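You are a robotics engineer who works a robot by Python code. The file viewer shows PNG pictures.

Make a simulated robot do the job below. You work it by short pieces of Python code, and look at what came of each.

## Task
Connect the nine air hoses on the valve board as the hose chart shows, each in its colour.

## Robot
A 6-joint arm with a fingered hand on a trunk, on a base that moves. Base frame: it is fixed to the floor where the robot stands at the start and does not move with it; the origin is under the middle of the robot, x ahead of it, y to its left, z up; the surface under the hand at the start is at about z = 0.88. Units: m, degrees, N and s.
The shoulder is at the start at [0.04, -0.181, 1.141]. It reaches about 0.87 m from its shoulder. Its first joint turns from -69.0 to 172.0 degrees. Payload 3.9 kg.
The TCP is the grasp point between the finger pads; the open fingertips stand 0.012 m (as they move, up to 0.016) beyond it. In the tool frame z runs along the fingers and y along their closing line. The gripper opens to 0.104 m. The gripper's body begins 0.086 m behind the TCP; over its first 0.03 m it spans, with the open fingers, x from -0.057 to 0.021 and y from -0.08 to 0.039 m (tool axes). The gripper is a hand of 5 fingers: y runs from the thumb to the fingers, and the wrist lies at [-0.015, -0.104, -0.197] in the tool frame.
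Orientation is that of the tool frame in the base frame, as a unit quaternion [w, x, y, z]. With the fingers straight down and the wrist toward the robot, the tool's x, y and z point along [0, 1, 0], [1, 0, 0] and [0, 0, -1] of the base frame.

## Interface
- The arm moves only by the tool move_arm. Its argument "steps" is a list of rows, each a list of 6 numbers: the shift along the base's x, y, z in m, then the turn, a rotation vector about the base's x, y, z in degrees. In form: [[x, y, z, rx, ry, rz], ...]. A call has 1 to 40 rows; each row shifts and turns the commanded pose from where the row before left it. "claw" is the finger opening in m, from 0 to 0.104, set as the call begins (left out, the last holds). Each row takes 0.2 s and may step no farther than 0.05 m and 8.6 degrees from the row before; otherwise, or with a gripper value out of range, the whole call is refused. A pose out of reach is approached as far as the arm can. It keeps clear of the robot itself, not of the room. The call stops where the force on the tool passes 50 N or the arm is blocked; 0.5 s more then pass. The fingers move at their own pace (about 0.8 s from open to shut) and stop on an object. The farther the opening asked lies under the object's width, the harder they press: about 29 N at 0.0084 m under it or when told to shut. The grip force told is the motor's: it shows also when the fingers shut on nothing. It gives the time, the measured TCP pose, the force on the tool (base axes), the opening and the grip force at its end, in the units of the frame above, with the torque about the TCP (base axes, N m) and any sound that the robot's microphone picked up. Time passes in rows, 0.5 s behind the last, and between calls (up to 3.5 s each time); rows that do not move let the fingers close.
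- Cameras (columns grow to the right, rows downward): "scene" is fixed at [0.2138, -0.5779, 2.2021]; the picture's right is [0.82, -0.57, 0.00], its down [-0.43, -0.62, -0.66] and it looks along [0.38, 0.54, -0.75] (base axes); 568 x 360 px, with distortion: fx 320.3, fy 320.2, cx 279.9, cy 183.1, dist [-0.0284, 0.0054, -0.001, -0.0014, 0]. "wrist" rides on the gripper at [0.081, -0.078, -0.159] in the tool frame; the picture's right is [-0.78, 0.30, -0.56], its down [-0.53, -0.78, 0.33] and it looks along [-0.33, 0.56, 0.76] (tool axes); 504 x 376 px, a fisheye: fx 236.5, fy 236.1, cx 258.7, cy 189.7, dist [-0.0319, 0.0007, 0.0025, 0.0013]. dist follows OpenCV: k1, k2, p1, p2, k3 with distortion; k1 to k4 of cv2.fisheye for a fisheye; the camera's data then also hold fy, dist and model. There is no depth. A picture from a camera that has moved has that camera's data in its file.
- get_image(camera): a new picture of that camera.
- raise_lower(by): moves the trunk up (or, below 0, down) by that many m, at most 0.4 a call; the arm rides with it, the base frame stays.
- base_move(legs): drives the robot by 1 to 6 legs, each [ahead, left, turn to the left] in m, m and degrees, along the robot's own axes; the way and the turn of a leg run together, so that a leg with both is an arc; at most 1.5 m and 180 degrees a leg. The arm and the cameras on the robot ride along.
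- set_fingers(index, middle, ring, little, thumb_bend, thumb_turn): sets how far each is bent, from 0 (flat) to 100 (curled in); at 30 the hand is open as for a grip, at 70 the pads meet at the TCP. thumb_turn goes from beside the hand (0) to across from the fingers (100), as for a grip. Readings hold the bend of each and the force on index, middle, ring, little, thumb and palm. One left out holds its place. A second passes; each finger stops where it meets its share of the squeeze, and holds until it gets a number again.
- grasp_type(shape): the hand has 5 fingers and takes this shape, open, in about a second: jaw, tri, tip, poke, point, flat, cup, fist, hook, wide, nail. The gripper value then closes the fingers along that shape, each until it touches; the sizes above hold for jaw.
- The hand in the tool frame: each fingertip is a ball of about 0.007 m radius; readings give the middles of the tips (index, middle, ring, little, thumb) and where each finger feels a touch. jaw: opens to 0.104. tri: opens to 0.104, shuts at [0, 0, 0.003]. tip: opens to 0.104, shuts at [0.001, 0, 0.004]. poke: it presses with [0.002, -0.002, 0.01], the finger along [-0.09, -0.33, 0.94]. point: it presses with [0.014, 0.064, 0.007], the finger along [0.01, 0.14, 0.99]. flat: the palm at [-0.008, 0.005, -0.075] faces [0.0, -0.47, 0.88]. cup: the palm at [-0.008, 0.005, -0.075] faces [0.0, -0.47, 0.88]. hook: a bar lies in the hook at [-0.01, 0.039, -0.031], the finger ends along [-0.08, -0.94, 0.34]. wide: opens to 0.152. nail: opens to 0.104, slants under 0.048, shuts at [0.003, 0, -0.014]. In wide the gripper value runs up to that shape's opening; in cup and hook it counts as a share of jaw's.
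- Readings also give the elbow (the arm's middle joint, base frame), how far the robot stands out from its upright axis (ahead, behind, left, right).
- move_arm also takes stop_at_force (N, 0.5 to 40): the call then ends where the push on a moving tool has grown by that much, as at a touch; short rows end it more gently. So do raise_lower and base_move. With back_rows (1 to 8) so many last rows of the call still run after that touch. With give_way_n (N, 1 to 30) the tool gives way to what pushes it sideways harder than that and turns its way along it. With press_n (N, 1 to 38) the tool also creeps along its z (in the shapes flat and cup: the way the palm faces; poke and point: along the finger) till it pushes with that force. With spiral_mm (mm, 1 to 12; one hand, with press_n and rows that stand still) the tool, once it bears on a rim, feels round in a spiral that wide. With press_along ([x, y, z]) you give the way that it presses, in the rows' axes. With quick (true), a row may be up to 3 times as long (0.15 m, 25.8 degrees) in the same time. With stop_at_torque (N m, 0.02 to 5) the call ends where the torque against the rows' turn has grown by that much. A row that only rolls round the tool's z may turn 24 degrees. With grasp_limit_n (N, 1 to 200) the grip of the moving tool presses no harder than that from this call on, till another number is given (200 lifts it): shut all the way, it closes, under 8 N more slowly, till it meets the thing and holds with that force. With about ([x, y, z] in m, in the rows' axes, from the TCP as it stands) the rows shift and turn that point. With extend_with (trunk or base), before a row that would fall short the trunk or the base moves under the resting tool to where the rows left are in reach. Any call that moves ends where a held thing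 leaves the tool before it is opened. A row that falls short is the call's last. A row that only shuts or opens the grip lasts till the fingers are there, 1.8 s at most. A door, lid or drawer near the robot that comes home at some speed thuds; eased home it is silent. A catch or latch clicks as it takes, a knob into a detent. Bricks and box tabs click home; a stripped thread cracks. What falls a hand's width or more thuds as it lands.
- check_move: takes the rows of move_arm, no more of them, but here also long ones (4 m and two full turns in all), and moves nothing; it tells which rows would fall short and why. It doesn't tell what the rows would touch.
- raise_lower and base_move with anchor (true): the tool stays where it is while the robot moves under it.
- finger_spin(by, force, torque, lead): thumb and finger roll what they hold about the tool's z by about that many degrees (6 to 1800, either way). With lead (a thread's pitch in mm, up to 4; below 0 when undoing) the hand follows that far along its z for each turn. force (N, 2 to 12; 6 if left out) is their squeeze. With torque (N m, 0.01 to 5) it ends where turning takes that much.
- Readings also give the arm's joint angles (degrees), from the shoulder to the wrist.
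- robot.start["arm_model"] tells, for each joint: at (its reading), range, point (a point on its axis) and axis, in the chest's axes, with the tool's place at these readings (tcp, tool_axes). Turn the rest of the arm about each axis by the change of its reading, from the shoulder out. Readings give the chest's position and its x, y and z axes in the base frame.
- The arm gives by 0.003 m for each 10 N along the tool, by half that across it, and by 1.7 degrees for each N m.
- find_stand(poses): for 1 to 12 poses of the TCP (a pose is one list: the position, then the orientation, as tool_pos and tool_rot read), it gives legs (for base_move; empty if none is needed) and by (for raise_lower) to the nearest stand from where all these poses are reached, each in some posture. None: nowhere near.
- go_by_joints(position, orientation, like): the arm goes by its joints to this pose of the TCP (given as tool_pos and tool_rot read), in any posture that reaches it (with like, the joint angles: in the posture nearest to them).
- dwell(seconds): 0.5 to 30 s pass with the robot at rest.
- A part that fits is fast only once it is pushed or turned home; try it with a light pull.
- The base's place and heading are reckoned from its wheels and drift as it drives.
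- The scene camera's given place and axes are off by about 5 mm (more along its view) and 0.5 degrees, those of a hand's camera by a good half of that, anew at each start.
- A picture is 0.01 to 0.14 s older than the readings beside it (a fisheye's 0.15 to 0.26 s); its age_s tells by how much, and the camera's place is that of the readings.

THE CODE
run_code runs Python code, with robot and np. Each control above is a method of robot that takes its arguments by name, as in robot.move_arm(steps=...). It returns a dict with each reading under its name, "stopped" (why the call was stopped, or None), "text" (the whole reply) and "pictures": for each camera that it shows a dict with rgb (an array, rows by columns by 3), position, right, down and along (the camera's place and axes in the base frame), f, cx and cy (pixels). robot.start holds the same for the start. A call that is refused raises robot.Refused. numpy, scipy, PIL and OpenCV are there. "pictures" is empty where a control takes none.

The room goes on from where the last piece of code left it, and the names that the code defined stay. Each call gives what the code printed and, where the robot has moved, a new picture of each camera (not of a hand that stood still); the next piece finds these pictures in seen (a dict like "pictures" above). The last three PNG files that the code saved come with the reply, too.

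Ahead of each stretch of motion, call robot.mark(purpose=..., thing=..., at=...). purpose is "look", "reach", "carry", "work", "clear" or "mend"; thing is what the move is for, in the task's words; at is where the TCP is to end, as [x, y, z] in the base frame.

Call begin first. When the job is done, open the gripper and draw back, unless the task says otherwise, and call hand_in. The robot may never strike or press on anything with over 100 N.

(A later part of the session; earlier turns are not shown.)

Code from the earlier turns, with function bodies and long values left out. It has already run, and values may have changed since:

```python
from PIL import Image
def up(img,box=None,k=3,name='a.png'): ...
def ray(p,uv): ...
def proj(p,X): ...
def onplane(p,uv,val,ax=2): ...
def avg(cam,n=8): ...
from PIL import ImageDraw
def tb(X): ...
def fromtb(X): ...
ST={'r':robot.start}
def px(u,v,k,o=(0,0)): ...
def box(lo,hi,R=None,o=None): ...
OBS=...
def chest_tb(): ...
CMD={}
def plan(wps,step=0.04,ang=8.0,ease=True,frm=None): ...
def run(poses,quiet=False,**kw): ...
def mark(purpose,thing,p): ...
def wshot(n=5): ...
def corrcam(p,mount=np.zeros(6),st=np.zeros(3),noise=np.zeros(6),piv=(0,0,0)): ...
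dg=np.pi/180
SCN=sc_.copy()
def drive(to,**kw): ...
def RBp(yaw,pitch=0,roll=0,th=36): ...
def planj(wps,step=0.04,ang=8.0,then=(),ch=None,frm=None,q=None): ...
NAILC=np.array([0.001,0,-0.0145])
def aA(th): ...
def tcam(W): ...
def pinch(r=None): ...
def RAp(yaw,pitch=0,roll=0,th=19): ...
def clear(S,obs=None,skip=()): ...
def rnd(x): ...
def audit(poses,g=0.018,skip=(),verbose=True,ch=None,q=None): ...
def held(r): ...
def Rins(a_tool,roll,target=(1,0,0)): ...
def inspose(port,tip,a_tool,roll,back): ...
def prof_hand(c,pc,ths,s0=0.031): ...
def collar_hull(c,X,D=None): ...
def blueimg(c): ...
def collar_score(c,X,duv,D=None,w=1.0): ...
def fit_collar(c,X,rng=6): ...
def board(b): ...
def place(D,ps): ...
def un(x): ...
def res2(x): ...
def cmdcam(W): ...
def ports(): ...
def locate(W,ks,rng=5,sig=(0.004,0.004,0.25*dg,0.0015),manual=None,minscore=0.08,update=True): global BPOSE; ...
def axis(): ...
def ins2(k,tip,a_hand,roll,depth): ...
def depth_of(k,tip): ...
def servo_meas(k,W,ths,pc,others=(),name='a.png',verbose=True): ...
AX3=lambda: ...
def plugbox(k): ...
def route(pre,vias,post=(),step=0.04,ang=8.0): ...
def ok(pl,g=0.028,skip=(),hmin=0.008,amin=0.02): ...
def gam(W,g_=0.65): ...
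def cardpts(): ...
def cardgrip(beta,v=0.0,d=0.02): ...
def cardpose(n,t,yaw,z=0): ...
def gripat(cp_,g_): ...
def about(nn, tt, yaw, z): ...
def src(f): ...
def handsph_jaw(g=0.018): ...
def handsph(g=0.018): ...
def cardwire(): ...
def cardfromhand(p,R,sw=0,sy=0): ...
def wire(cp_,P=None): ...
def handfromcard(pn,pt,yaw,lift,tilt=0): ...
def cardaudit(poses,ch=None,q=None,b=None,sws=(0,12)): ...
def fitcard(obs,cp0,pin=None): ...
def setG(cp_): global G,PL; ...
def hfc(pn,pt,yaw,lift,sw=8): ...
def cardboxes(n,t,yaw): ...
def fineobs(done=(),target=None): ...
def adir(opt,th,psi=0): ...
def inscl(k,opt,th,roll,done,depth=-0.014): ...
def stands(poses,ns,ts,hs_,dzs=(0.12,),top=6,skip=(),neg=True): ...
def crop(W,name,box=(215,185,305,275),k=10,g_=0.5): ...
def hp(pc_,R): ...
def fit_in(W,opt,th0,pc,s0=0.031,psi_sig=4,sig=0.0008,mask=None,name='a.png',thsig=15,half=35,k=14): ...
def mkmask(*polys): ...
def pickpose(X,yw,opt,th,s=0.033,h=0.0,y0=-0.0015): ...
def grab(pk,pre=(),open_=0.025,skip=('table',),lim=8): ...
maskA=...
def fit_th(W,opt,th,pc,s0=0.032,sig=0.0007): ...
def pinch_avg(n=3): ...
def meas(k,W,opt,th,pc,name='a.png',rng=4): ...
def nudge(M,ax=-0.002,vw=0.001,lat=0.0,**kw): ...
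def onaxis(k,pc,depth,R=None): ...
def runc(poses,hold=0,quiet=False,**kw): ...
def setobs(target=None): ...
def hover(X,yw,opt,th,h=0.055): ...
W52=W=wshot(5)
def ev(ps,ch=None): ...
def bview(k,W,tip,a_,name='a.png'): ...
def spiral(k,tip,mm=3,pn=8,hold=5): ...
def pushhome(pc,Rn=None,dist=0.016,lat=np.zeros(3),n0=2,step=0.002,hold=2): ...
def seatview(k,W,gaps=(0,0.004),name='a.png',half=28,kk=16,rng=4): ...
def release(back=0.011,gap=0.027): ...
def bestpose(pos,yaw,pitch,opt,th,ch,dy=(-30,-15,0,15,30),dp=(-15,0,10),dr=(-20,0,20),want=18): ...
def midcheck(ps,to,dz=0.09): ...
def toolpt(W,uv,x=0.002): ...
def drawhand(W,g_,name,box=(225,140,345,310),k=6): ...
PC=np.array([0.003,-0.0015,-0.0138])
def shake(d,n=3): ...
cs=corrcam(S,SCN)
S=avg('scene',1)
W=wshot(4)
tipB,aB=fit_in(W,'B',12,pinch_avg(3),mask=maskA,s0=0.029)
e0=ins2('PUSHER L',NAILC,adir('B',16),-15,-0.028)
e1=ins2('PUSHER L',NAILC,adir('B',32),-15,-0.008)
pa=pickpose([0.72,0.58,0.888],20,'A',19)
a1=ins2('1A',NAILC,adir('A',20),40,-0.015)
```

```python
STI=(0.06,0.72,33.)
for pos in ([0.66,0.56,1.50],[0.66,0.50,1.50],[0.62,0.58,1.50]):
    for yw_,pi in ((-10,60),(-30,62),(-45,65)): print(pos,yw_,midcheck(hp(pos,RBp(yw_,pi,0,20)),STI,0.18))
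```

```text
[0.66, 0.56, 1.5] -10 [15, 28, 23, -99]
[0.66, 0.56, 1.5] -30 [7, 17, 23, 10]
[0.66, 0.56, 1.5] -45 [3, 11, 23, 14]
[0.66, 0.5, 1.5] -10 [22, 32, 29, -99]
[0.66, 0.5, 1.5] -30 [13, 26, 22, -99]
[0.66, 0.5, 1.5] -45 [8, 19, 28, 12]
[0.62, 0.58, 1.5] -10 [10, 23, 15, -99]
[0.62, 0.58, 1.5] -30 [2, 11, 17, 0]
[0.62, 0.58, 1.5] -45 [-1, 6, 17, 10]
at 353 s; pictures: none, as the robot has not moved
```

```python
STI=(0.07,0.73,29.)
mid=hp([0.66,0.53,1.50],RBp(-38,64,0,20)); print(midcheck(mid,STI,0.18))
pl=planj([hp([0.61,0.36,1.50],RBp(-50,66,0,20)),mid],step=0.03,ang=6)
if ok(pl,0.014):
    mark('carry','blue hose, first plug to PUSHER L',e0[0])
    r=run(pl,grasp_limit_n=18,claw=0)
    r=drive(STI,anchor=True)
    pre=ins2('PUSHER L',tipB,adir('B',20,4),-15,-0.018)
    wp=[hp([0.70,0.52,1.33],RBp(-22,56,0,20)),hp([0.725,0.495,1.17],RBp(-10,40,-8,20)),hp([0.745,0.478,1.07],RBp(-4,12,-13,20)),pre]
    ev(wp)
    S=avg('scene',1); up(gam(S)['rgb'],box=(150,60,300,230),k=6,name='a.png')
```

```text
[7, 16, 26, 11]
rows 13 ikerr 0.000 jump 4 margin (7, 12, [81, -15, 60, -27, -58, -72]) arm (0.297, 'table', 2, 0) hand (0.182, 'chart', 1, 12) end [81, -15, 60, -27, -58, -72]
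t 356.3 stop: None | tcp [0.6677 0.5225 1.5033] err mm [-4.3 -0.1  1.8] [-0.2 -0.2  0.2] | F [ 0.2  0.1 -0.6] gap 0.0059 grip 7.8 ff [7.6, 0.0, 0.0, 0.1, 7.4, 0.0]
    {'touch': [[0.0032, 0.0056, -0.0137], None, None, None, [0.0027, -0.0066, -0.0151]]}
t 361.8 stop: None | tcp [0.668  0.5135 1.5027] err mm None None | F [-0.4 -0.6 -0.9] gap 0.0065 grip 8.2 ff [7.6, 0.0, 0.0, 0.0, 7.5, 0.1]
    {'touch': [[0.0028, 0.0067, -0.0145], None, None, None, [0.002, -0.0074, -0.0154]]}
base [ 0.0684  0.7267 28.5   ]
-99 None (0.15, 'chart', 1)
-99 None (0.107, 'gauge', 1)
48 ([9, 69, 96, 73, -63, -64], (0.143, 'chart', 6)) (0.059, 'cap PUSHER L', 10)
28 ([32, 51, 75, 63, -87, -77], (0.093, 'chart', 6)) (0.021, 'cap PUSHER L', 10)
at 362 s; pictures: scene, wrist, a.png
```

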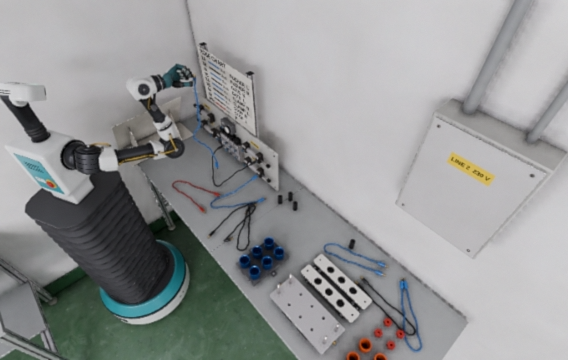

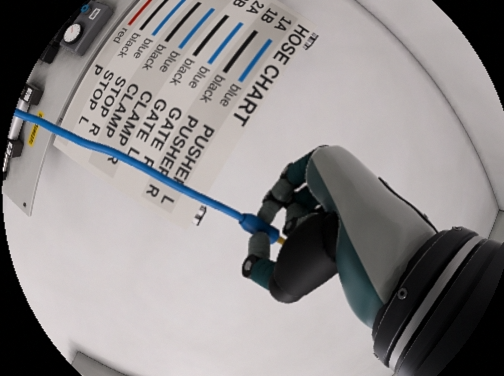

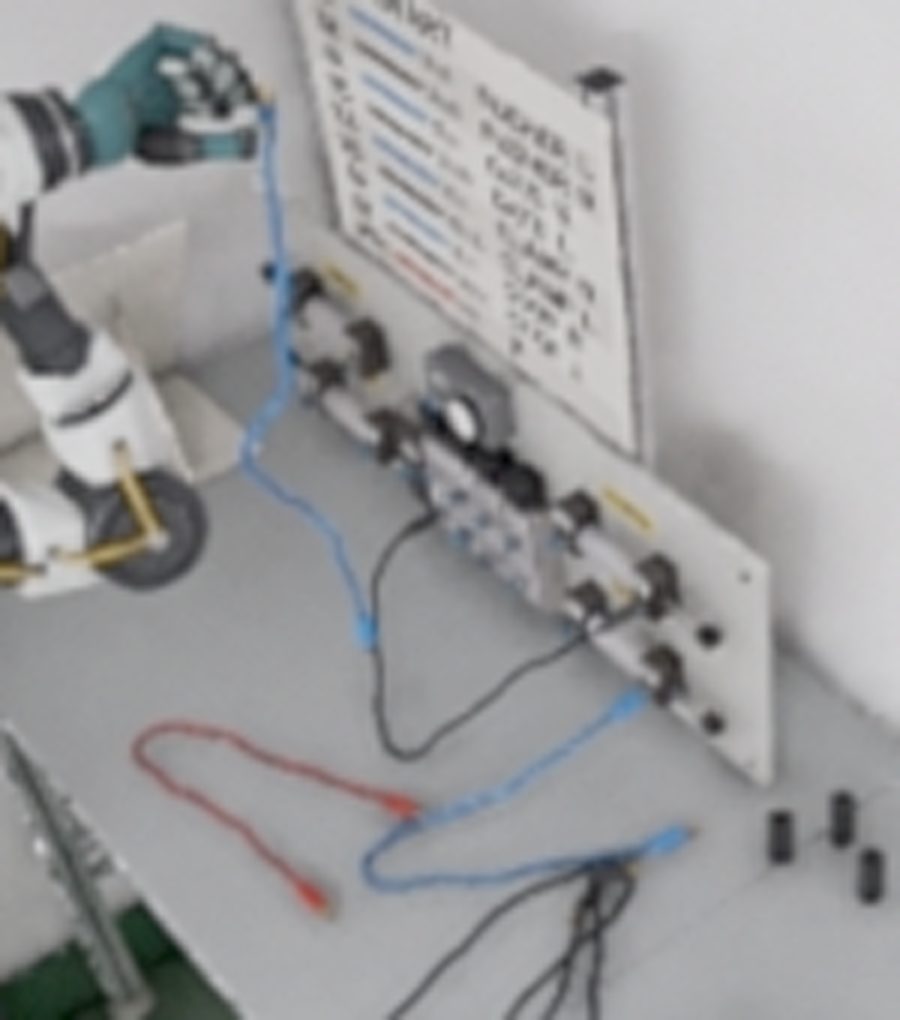

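```python
def pathinfo(pl,a_,k=2):
    for p,R in pl[::k]+[pl[-1]]:
        a__=R@a_; print((p+R@PC).round(3),'yaw %.0f pitch %.0f'%(np.degrees(np.arctan2(a__[1],a__[0])),np.degrees(np.arcsin(a__[2]))),end=' | ')
    print()
v1=bestpose([0.735,0.57,1.40],-25,60,'B',20,chest_tb()); print(v1[:3])
v2=bestpose([0.74,0.53,1.22],-15,45,'B',20,chest_tb()); print(v2[:3])
pl=route([],[v1[3],v2[3],wp[2]],[pre],step=0.03,ang=6); print(ok(pl,0.014)); pathinfo(pl,aB)
```

```text
(18.0, 22, (-25, 60, 0))
(15.0, 24, (-15, 45, -20))
rows 22 ikerr 0.000 jump 12 margin (13, 0, [61, 36, 124, 6, -102, -69]) arm (0.093, 'chart', 6, 21) hand (0.021, 'cap PUSHER L', 10, 21) end [32, 51, 75, 63, -87, -77]
True
[0.67  0.53  1.497] yaw -23 pitch 74 | [0.707 0.559 1.467] yaw -19 pitch 74 | [0.73  0.571 1.418] yaw -15 pitch 70 | [0.741 0.565 1.364] yaw -11 pitch 65 | [0.744 0.557 1.308] yaw -8 pitch 60 | [0.742 0.544 1.253] yaw -6 pitch 55 | [0.746 0.517 1.206] yaw -1 pitch 50 | [0.754 0.497 1.155] yaw 1 pitch 39 | [0.753 0.485 1.11 ] yaw 2 pitch 29 | [0.746 0.479 1.076] yaw 2 pitch 21 | [0.76  0.475 1.05 ] yaw 3 pitch 11 | [0.768 0.473 1.045] yaw 3 pitch 9 |
at 366 s; pictures: scene, wrist
```

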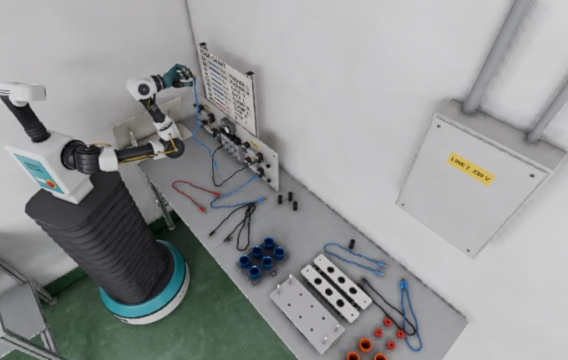

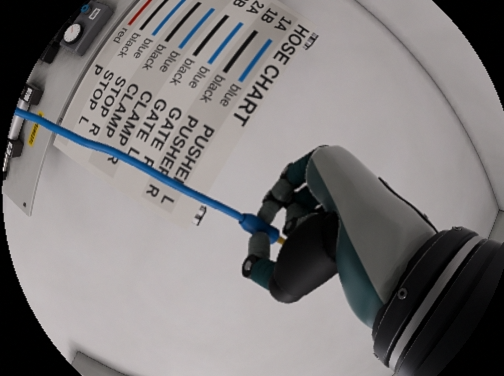

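```python
pre=ins2('PUSHER L',tipB,adir('B',22,4),-15,-0.025)
pl=route([],[v1[3],v2[3],hp([0.742,0.478,1.07],RBp(-4,12,-13,20))],[pre],step=0.028,ang=6)
if ok(pl,0.014):
    r=run(pl,hold=3)
    W61=W=wshot(6); up(gam(W)['rgb'],k=2,name='b.png'); tipB,aB=fit_in(W,'B',10,pinch(),mask=maskA,s0=0.028)
    S=avg('scene',4); up(gam(S)['rgb'],box=(150,110,310,260),k=6,name='c.png')
```

```text
rows 22 ikerr 0.000 jump 14 margin (13, 0, [61, 36, 124, 6, -102, -69]) arm (0.104, 'chart', 6, 21) hand (0.029, 'cap PUSHER L', 10, 21) end [27, 54, 80, 66, -83, -75]
t 371.5 stop: None | tcp [0.7688 0.4729 1.0339] err mm [0.1 1.5 1.3] [ 0.  -0.1  0.1] | F [-0.1  1.   0.1] gap 0.0064 grip 8.4 ff [7.6, 0.1, 0.1, 0.1, 7.5, 0.0]
    {'mean force': [0.04, -0.34, -0.18], 'touch': [[0.0033, 0.0056, -0.014], None, None, None, [0.0027, -0.0067, -0.0145]]}
  th 10.3 psi 7.8 off -1.1 -1.6 s 28.0 tip [-24.4   1.7  -8.2] score 4057
  th 2.3 psi 4.3 off -1.0 -1.5 s 28.7 tip [-25.7   0.  -12.1] score 4022
  th 12.7 psi 9.2 off -0.8 -1.6 s 28.9 tip [-25.    2.5  -7.1] score 4006
at 371 s; pictures: scene, wrist, b.png, a.png, c.png
```

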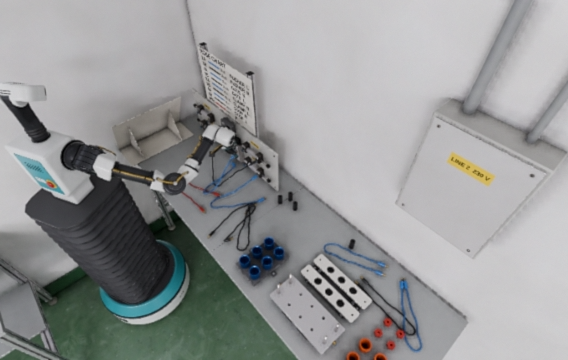

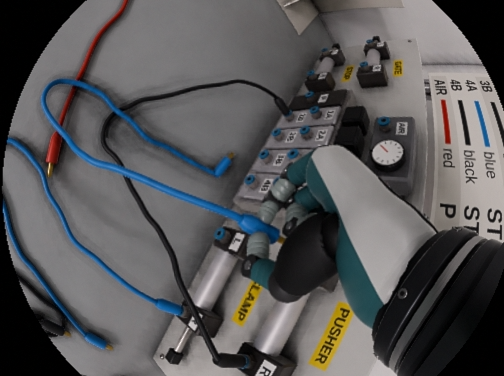

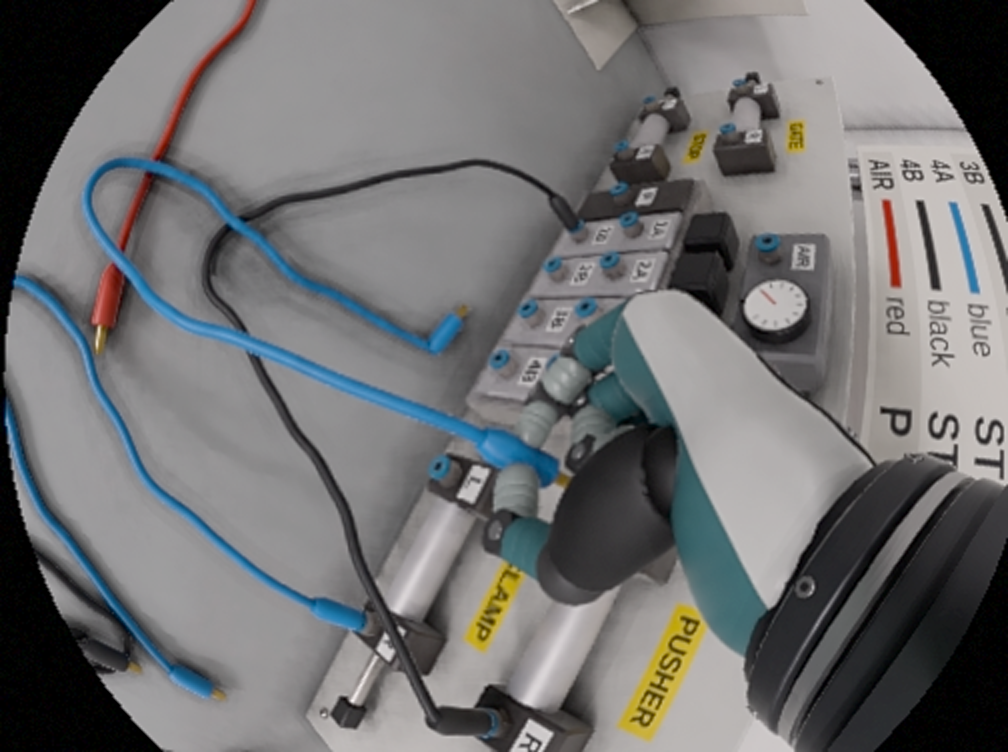

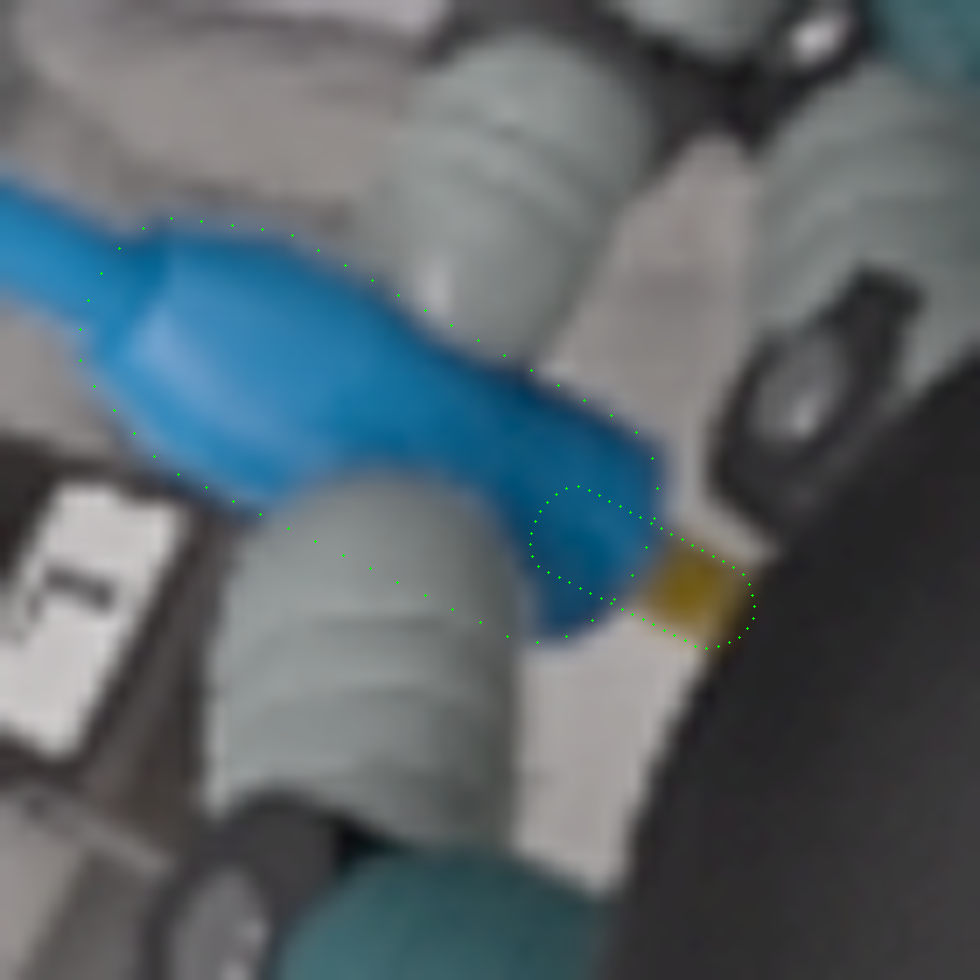

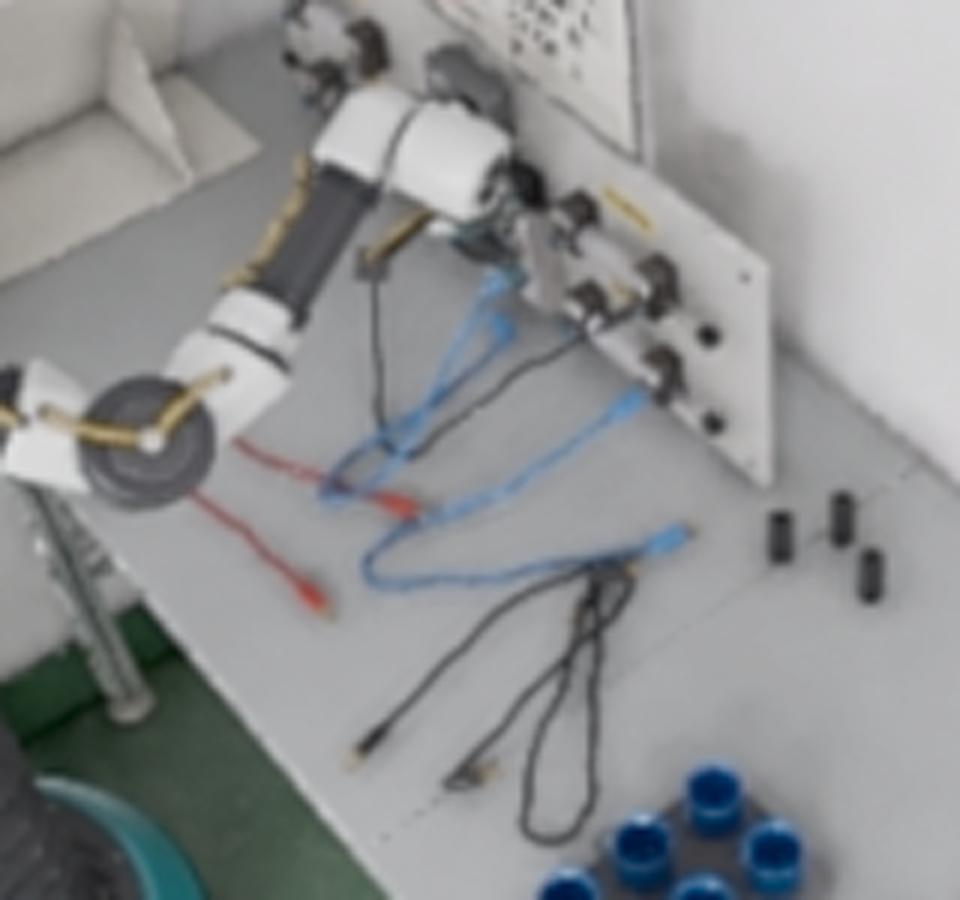

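```python
S=avg('scene',12); cs=corrcam(S,SCN); c=cmdcam(W61)
up(gam(S)['rgb'],box=(212,145,247,185),k=24,name='a.png')
def linedir(c1,a1,b1,c2,a2,b2):
    n1=np.cross(ray(c1,a1)[0],ray(c1,b1)[0]); n2=np.cross(ray(c2,a2)[0],ray(c2,b2)[0]); d=np.cross(n1,n2); d=tb(d/np.linalg.norm(d)); 
    print('plane angle %.0f'%np.degrees(np.arccos(abs(n1@n2)/np.linalg.norm(n1)/np.linalg.norm(n2))))
    return d*np.sign(d[0])
d=linedir(c,px(480,440,2),px(400,403,2),cs,px(488,295,6,(150,110)),px(458,347,6,(150,110))); dt=CMD['R'].T@d
print(d.round(3),'th %.1f psi %.1f'%(np.degrees(np.arctan2(dt[2],-dt[0])),np.degrees(np.arcsin(dt[1]))))
_=locate(W61,['CLAMP L','4B','3A','3B','2A','2B','1A','AIR','P'],rng=8)
```

```text
plane angle 28
[0.751 0.077 0.655] th -18.8 psi -1.7
board [ 8.123e-01  6.420e-01  1.376e-01 -1.000e-04] shift mm [ 1.  -3.6 -0.4] res px {'CLAMP L': 0.2, '4B': 0.0, '3A': 0.2, '3B': 0.0, '2A': 0.1, '2B': 0.2, '1A': 0.2, 'AIR': 0.3, 'P': 0.3}
at 371 s; pictures: a.png
```

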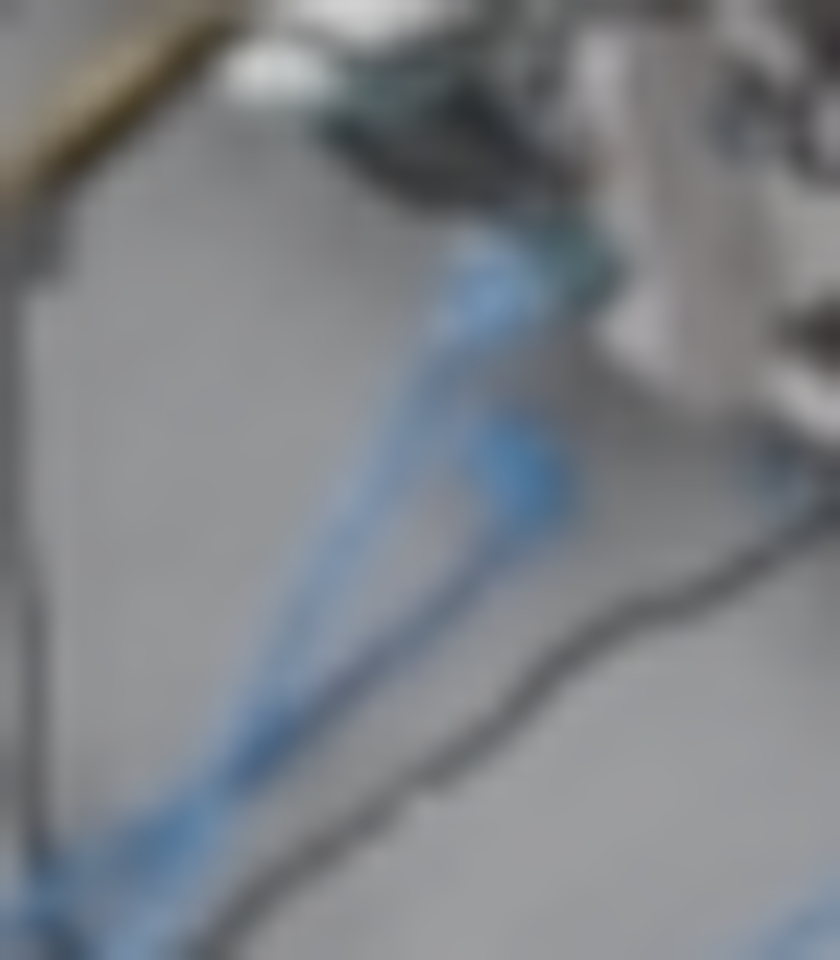

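```python
def drawboxes(W,keys,name,box=None,k=3,O=None,sh=np.zeros(3)):
    c=cmdcam(W); box=box or (0,0,504,376); I=crop(W,None,box=box,k=k,g_=0.6); dd=ImageDraw.Draw(I)
    for key in keys:
        c_,h,R=(O or OBS)[key]; V=np.array([[a,b,d] for a in(-1,1) for b in(-1,1) for d in(-1,1)])*h@R.T+c_+sh
        for i in range(8):
            for j in range(i):
                if bin(i^j).count('1')==1:
                    P=V[i]+(V[j]-V[i])*np.linspace(0,1,6)[:,None]; uv=(proj(c,fromtb(P))-box[:2]+.5)*k-.5; dd.line([tuple(x) for x in uv],fill='yellow')
    I.save(name)
Pp=ports(); O2={}
for k in ('PUSHER L','PUSHER R','CLAMP L','CLAMP R'): O2[k]=box(Pp[k]+[0.016,-0.0135,-0.011],Pp[k]+[0.047,0.0135,0.03])
O2['valves']=OBS['valves']; O2['reg']=OBS['reg']
drawboxes(W61,list(O2),'a.png',box=(180,80,430,376),k=4,O=O2)
drawboxes(W52,list(O2),'b.png',box=(250,0,470,190),k=5,O=O2,sh=np.array([0,0.0045,0.001]))
```

```text
at 371 s; pictures: a.png, b.png
```

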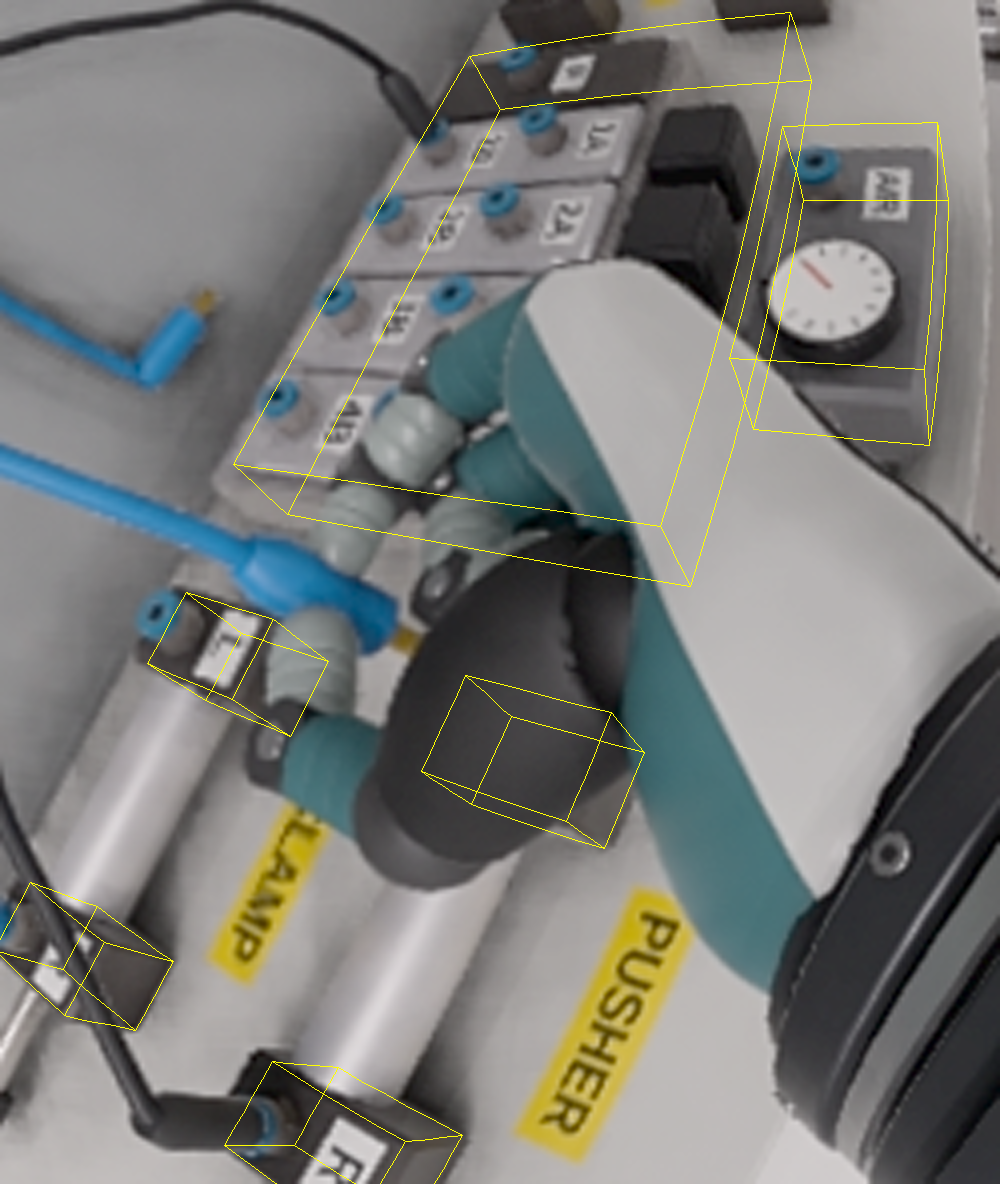

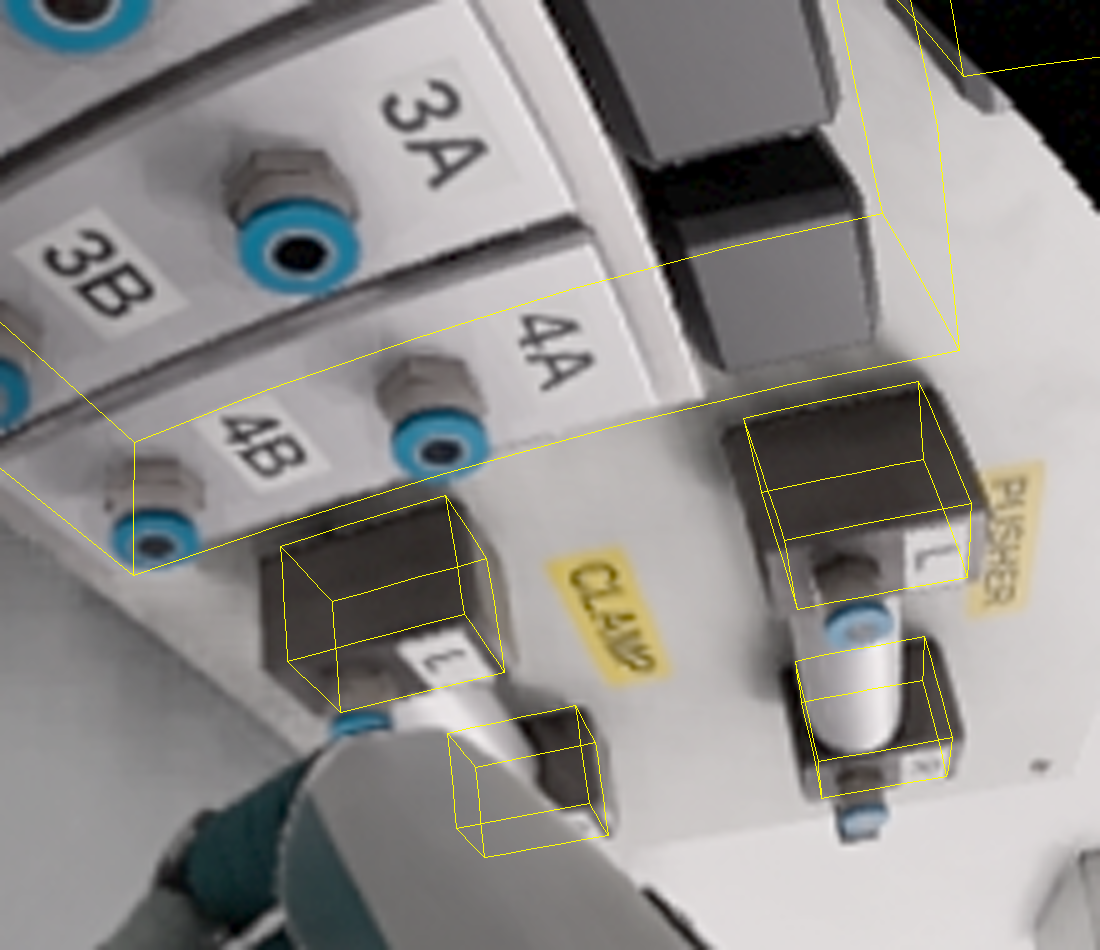

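```python
def fineobs(done=(),target=None):
    O={k:v for k,v in OBS.items() if k not in('valves','reg','cylR','cylL','gauge','sol') and k.split(' ')[0] not in('fit','plug','hose','cap','tube')}
    Pp=ports()
    for k,X_ in Pp.items():
        if k!=target: O['fit '+k]=box(X_-[0,0.0065,0.0065],X_+[0.016,0.0065,0.0065])
        if k in done:
            O['plug '+k]=box(X_-[0.033,0.0065,0.0065],X_+[0,0.0065,0.0065]); O['hose '+k]=box(X_-[0.06,0.003,0.012],X_+[-0.033,0.003,0.003])
        if k[0] in 'CPSG' and len(k)>1: O['cap '+k]=box(X_+[0.015,-0.014,-0.016],X_+[0.05,0.014,0.033])
    X_=Pp['2B']; n0,t0=X_[0],X_[1]
    O['valves']=box([n0+0.015,t0-0.111,0.915],[0.86,t0+0.115,1.025]); O['sol']=box([n0+0.018,t0-0.106,1.025],[0.86,t0+0.062,1.063])
    O['reg']=box([n0+0.015,t0-0.056,1.08],[0.86,t0+0.032,1.132]); O['gauge']=box([n0+0.002,t0-0.048,1.088],[0.86,t0-0.012,1.124])
    for k in ('CLAMP','PUSHER','STOP','GATE'):
        a_,b_=Pp[k+' L'],Pp[k+' R']; O['tube '+k]=box([a_[0]+0.019,b_[1],a_[2]-0.005],[0.86,a_[1],a_[2]+0.022])
    return O
setobs('PUSHER L')
tipB,aB=fit_th(W61,'B',7,pinch_avg(2),s0=0.028)
tgt=ins2('PUSHER L',tipB,adir('B',15,4),-15,-0.003); ev([tgt,(tgt[0]+axis()*0.013,tgt[1])])
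mark('work','blue plug into PUSHER L',tgt[0]+axis()*0.018)
r=run(plan([tgt],step=0.01,ang=4),hold=3); print(r['fingertips'][0],r['fingertips'][4])
W62=W=wshot(6); _=locate(W,['CLAMP L','4B','3A','3B','2A','2B','1A','AIR','P'],sig=(0.003,0.003,0.1*dg,0.0015))
tipB,aB=fit_th(W,'B',7,pinch_avg(2),s0=0.028); print(depth_of('PUSHER L',tipB)); bview('PUSHER L',W,tipB,aB)
```

```text
th 7 psi 6.6 off [-0.8 -1.8] s 27.6 score 3743 tip [-24.3   0.9 -10.2]
22 ([44, 46, 61, 54, -93, -82], (0.069, 'chart', 6)) (0.006, 'cap PUSHER L', 13)
22 ([49, 44, 54, 50, -92, -86], (0.059, 'chart', 6)) (-0.003, 'cap PUSHER L', 13)
t 373.1 stop: None | tcp [0.7905 0.4703 1.0322] err mm [ 1.1  3.1 -0.4] [-0.1 -0.1 -0.1] | F [ 0.4 -0.1 -0.4] gap 0.0064 grip 13.0 ff [10.0, 0.0, 0.0, 0.4, 9.9, 0.0]
    {'mean force': [-0.34, -0.11, 0.28], 'touch': [[0.0042, 0.0062, -0.0141], None, None, [-0.0485, 0.008, -0.0411], [0.0035, -0.0063, -0.0149]]}
[0.0038, 0.0091, -0.0137] [0.0019, -0.0123, -0.0154]
board [8.121e-01 6.421e-01 1.293e-01 6.000e-04] shift mm [-0.2  0.1  0.7] res px {'CLAMP L': 0.2, '4B': 0.1, '3A': 0.0, '3B': 0.2, '2A': 0.1, '2B': 0.3, '1A': 0.4, 'AIR': 0.2, 'P': 0.2}
  th 7 psi 6.0 off [-0.9 -1.6] s 28.2 score 3703 tip [-24.5   1.  -10. ]
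[-2.2  0.9 -1. ]
at 373 s; pictures: scene, wrist, a.png
```

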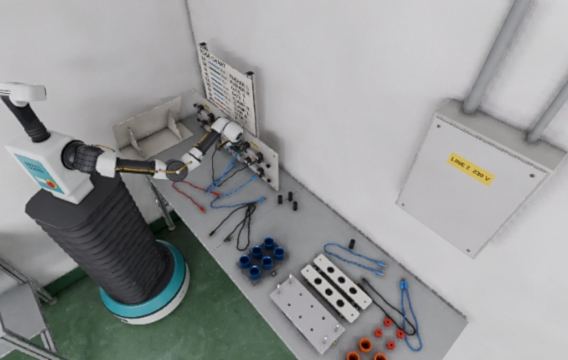

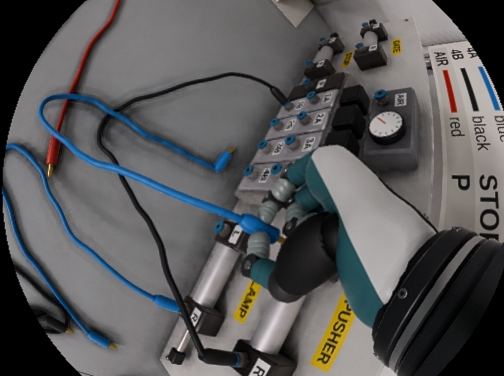

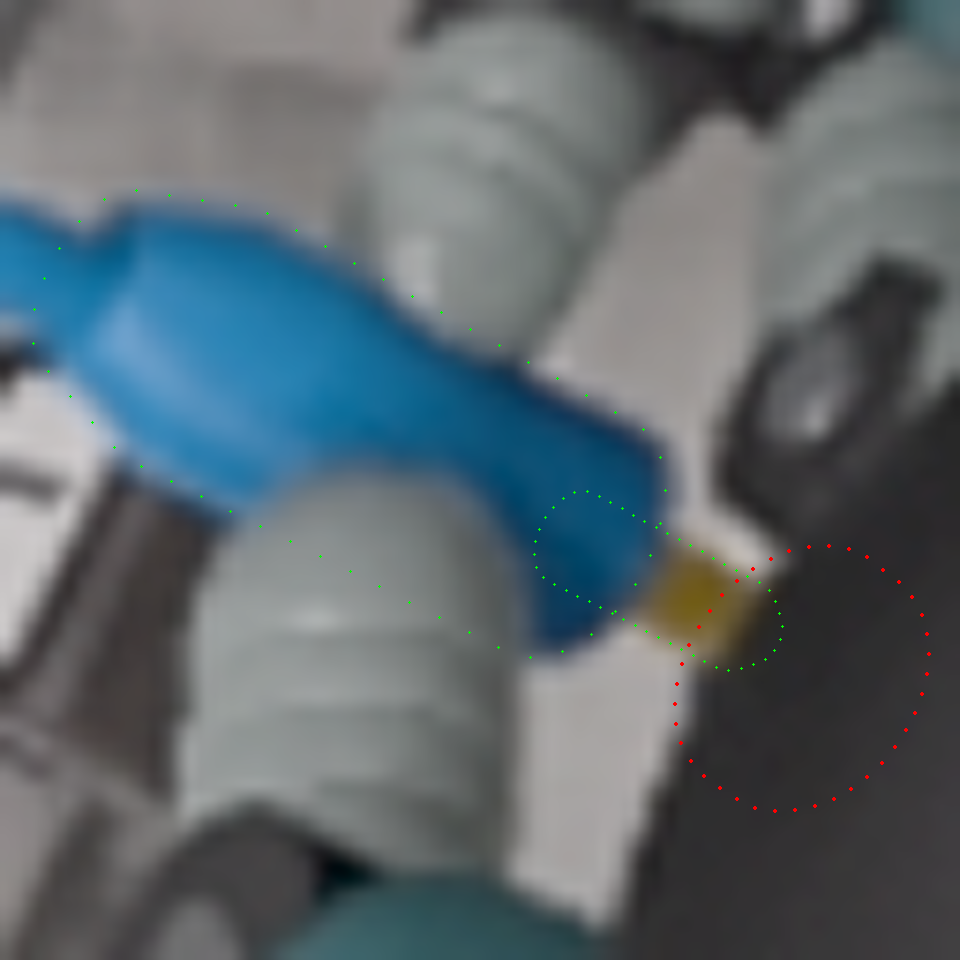

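```python
def _handsph_nail(g=0.018):
    h=g/2
    return np.array([[0.002,h+0.007,-0.014,0.007],[0.002,h+0.022,-0.019,0.008],[0.005,max(0.04,h+0.03),-0.042,0.01],[0.008,0.027,-0.08,0.014],
     [0.002,-h-0.008,-0.0155,0.008],[0.002,-h-0.029,-0.022,0.009],[0,min(-0.043,-h-0.03),-0.06,0.016],[0,-0.04,-0.09,0.022],
     [-0.011,0.03,-0.032,0.009],[-0.028,0.023,-0.04,0.009],[-0.045,0.022,-0.052,0.009],[-0.0095,0.004,-0.033,0.008],[-0.026,0.004,-0.039,0.008],[-0.0425,0.005,-0.0455,0.008],
     [-0.042,0.018,-0.088,0.016],[-0.017,0.02,-0.085,0.02],[-0.035,-0.02,-0.105,0.023],[0,-0.02,-0.105,0.023],[-0.015,-0.06,-0.14,0.04],[-0.015,-0.104,-0.197,0.052],[0.083,-0.082,-0.168,0.022]])
setobs('PUSHER L')
for ro in (-15,-25,-32,-40):
    print(ro); ev([ins2('PUSHER L',tipB,adir('B',19,5),ro,0.010),ins2('PUSHER L',PC,adir('B',28,3),ro,-0.005)])
tgt=ins2('PUSHER L',tipB,adir('B',19,5),-32,-0.002)
r=run(plan([tgt],step=0.01,ang=6),hold=1,grasp_limit_n=16)
r=spiral('PUSHER L',tipB,mm=3.5)
W63=W=wshot(5); bview('PUSHER L',W,tipB,aB)
```

```text
-15
26 ([43, 46, 62, 55, -88, -83], (0.071, 'chart', 6)) (-0.003, 'cap PUSHER L', 13)
33 ([38, 48, 67, 58, -82, -87], (0.08, 'chart', 6)) (-0.002, 'cap PUSHER L', 12)
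-25
23 ([43, 42, 64, 42, -92, -83], (0.066, 'chart', 6)) (-0.003, 'cap PUSHER L', 13)
29 ([39, 44, 69, 45, -86, -87], (0.076, 'chart', 6)) (-0.0, 'cap PUSHER L', 12)
-32
21 ([44, 39, 64, 32, -93, -84], (0.067, 'chart', 6)) (0.001, 'cap PUSHER L', 13)
27 ([40, 40, 69, 35, -88, -89], (0.077, 'chart', 6)) (0.002, 'cap PUSHER L', 12)
-40
20 ([45, 35, 63, 21, -94, -86], (0.068, 'chart', 6)) (0.005, 'cap PUSHER L', 13)
25 ([41, 36, 68, 24, -90, -91], (0.079, 'chart', 6)) (0.005, 'cap PUSHER L', 12)
t 374.5 stop: None | tcp [0.7917 0.4624 1.0333] err mm [ 0.7 -0.1 -0.4] [ 0.  -0.4 -0.1] | F [-0.1  0.3 -0.1] gap 0.0065 grip 7.3 ff [6.5, 0.1, 0.0, 0.1, 6.3, 0.0]
    {'touch': [[0.0021, 0.0055, -0.0139], None, None, None, [0.003, -0.0073, -0.0134]]}
t 382.5 stop: stopped in row 5: it sank and bears again, or is held from two sides; the commanded pose is now the measured o | tcp [0.8008 0.4618 1.0279] err mm [ 9.6 -0.6 -5.6] [-0.9 -2.7  2.8] | F [-3.5 -0.2  0.1] gap 0.0069 grip 16.0 ff [15.4, 0.0, 0.0, 0.1, 14.0, 0.0]
    {'mean force': [-3.98, -0.67, -1.71], 'touch': [[0.0019, 0.0056, -0.0117], None, None, None, [0.004, -0.0069, -0.0157]], 'the tool went since the first touch': [0.007, -0.0007, -0.0053]}
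depth [-1.8 -0.  -0.1] -> [ 6.6  0.5 -4.9] [0.0038, 0.0091, -0.0137] [0.0034, -0.0123, -0.0161]
at 383 s; pictures: scene, wrist, a.png
```

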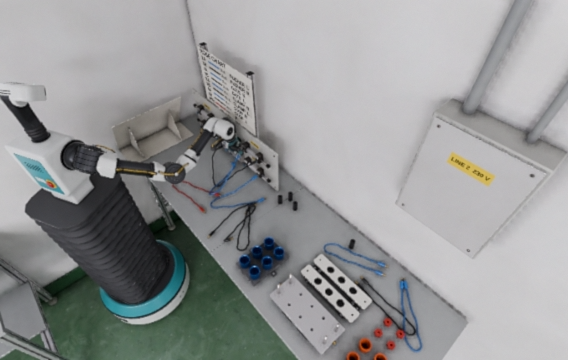

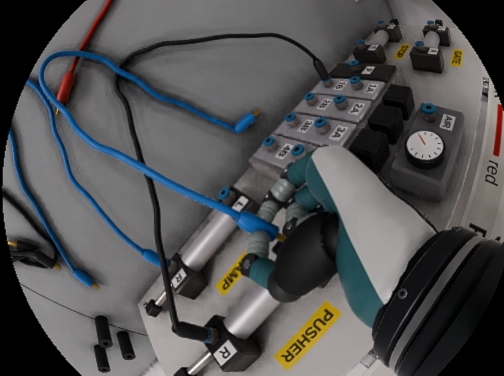

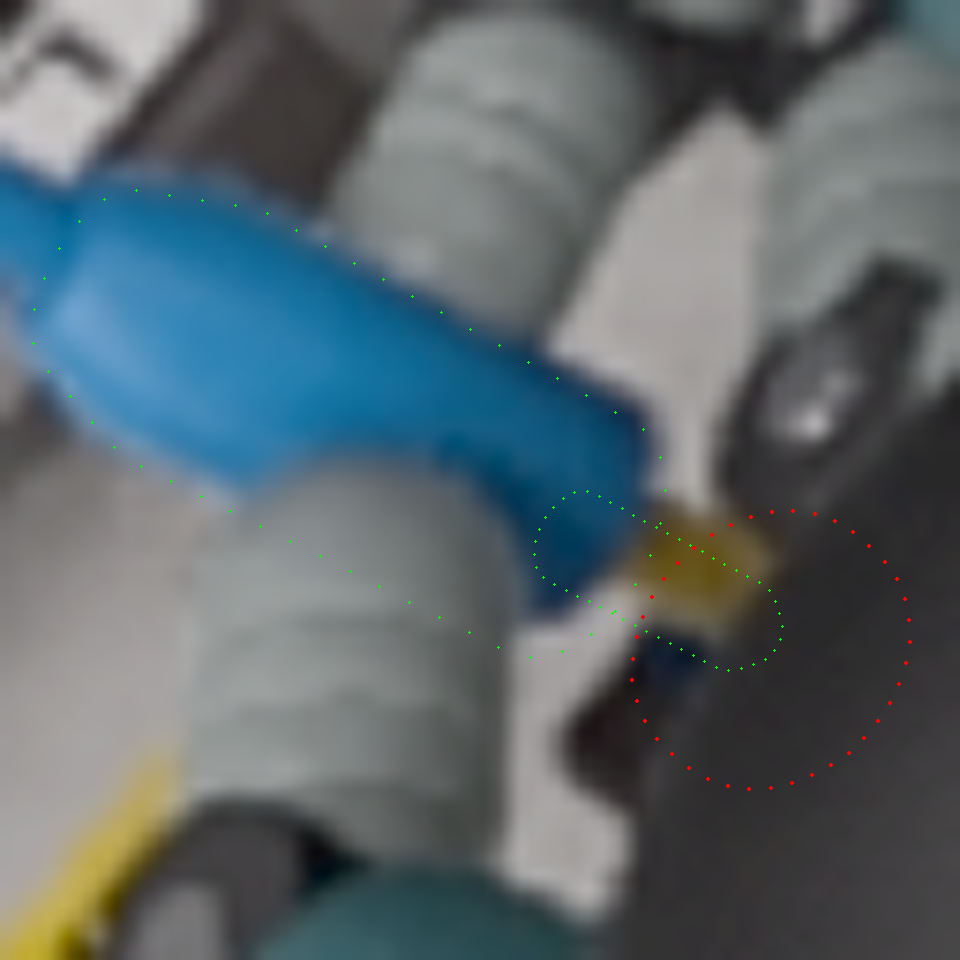

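```python
_=locate(W63,['CLAMP L','4B','4A','3A','3B','2A','2B','1A','AIR','P'],sig=(0.003,0.003,0.1*dg,0.0015))
pc=pinch()
for th in (-10,-5,0,5,10):
    t_,a_=fit_th(W63,'B',th,pc,s0=0.026); print('      ',depth_of('PUSHER L',t_),(CMD['R']@a_).round(2))
print(depth_of('PUSHER L',pc)); t_,a_=fit_in(W63,'B',0,pc,mask=maskA,s0=0.026,psi_sig=6); bview('PUSHER L',W63,t_,a_)
```

```text
board [ 8.118e-01  6.438e-01  1.652e-01 -7.000e-04] shift mm [-0.4  1.7 -1.2] res px {'CLAMP L': 0.3, '4B': 0.0, '4A': 0.2, '3A': 0.1, '3B': 0.2, '2A': 0.2, '2B': 0.4, '1A': 0.3, 'AIR': 0.2, 'P': 0.0}
  th -10 psi 0.8 off [-0.1 -0.2] s 26.7 score 4464 tip [-23.4  -0.5 -18.2]
       [2.5 1.4 3.1] [0.84 0.24 0.49]
  th -5 psi 2.9 off [-0.2 -0.2] s 26.4 score 4470 tip [-23.4   0.5 -15.8]
       [3.5 1.  0.7] [0.88 0.23 0.41]
  th 0 psi 5.3 off [-0.1 -0.2] s 26.6 score 4480 tip [-23.5   1.6 -13.6]
       [ 4.6  0.9 -1.6] [0.92 0.22 0.32]
  th 5 psi 8.0 off [-0.1 -0.2] s 26.2 score 4582 tip [-22.9   2.8 -11.4]
       [ 5.   0.7 -4.1] [0.95 0.22 0.22]
  th 10 psi 9.4 off [ 0.  -0.3] s 26.6 score 4474 tip [-22.9   3.4  -9.2]
       [ 5.8  0.1 -6.1] [0.97 0.2  0.14]
[-20.   -4.7 -10. ]
  th 6.6 psi 8.2 off 0.1 -0.2 s 26.4 tip [-23.    3.  -10.8] score 4534
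  th 4.9 psi 7.4 off 0.3 -0.4 s 25.8 tip [-22.6   2.3 -11.8] score 4509
  th 4.1 psi 7.2 off -0.2 -0.3 s 26.0 tip [-22.8   2.3 -11.6] score 4506
at 383 s; pictures: a.png
```

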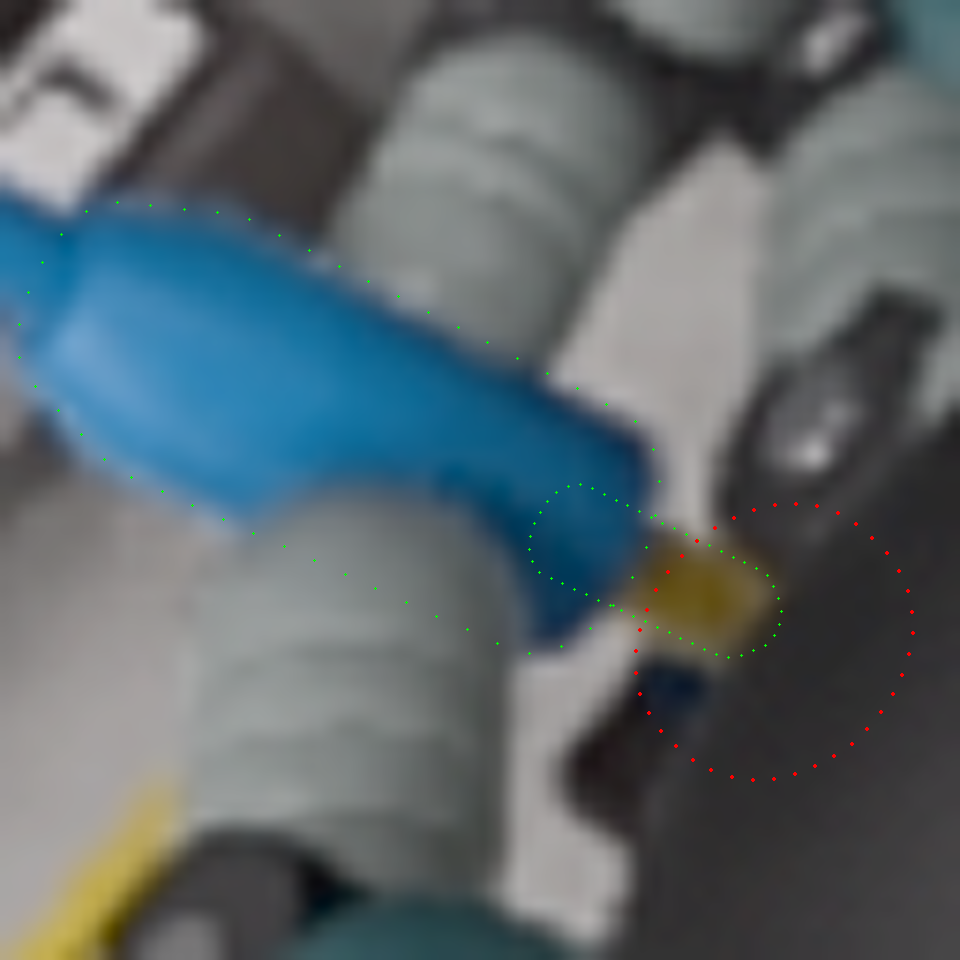

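```python
W=wshot(8); S=avg('scene',6)
k='PUSHER L'
pc=pinch(); print(pc, depth_of(k,pc))
tip,a_=fit_in(W,'B',0,pc,s0=0.0265,mask=maskA,name=None)
print(depth_of(k,tip), CMD['R']@a_, axis())
bview(k,W,tip,a_,'a.png')
Image.fromarray(W['rgb']).resize((1008,752),Image.BICUBIC).save('b.png')
Image.fromarray(S['rgb']).resize((1136,720),Image.BICUBIC).save('c.png')
```

```text
[ 0.00295 -0.00065 -0.0137 ] [-20.   -4.7 -10. ]
  th -3.0 psi 3.6 off -0.2 -0.2 s 26.7 tip [-23.7   0.8 -14.9] score 4486
  th -5.6 psi 1.7 off -0.2 -0.1 s 26.7 tip [-23.6   0.  -16.1] score 4486
  th 6.8 psi 8.1 off 0.3 -0.3 s 26.2 tip [-22.9   2.8 -10.9] score 4472
[ 4.2  0.9 -0. ] [0.89970753 0.22474298 0.3741884 ] [0.99999585 0.00288255 0.        ]
at 383 s; pictures: a.png, b.png, c.png
```

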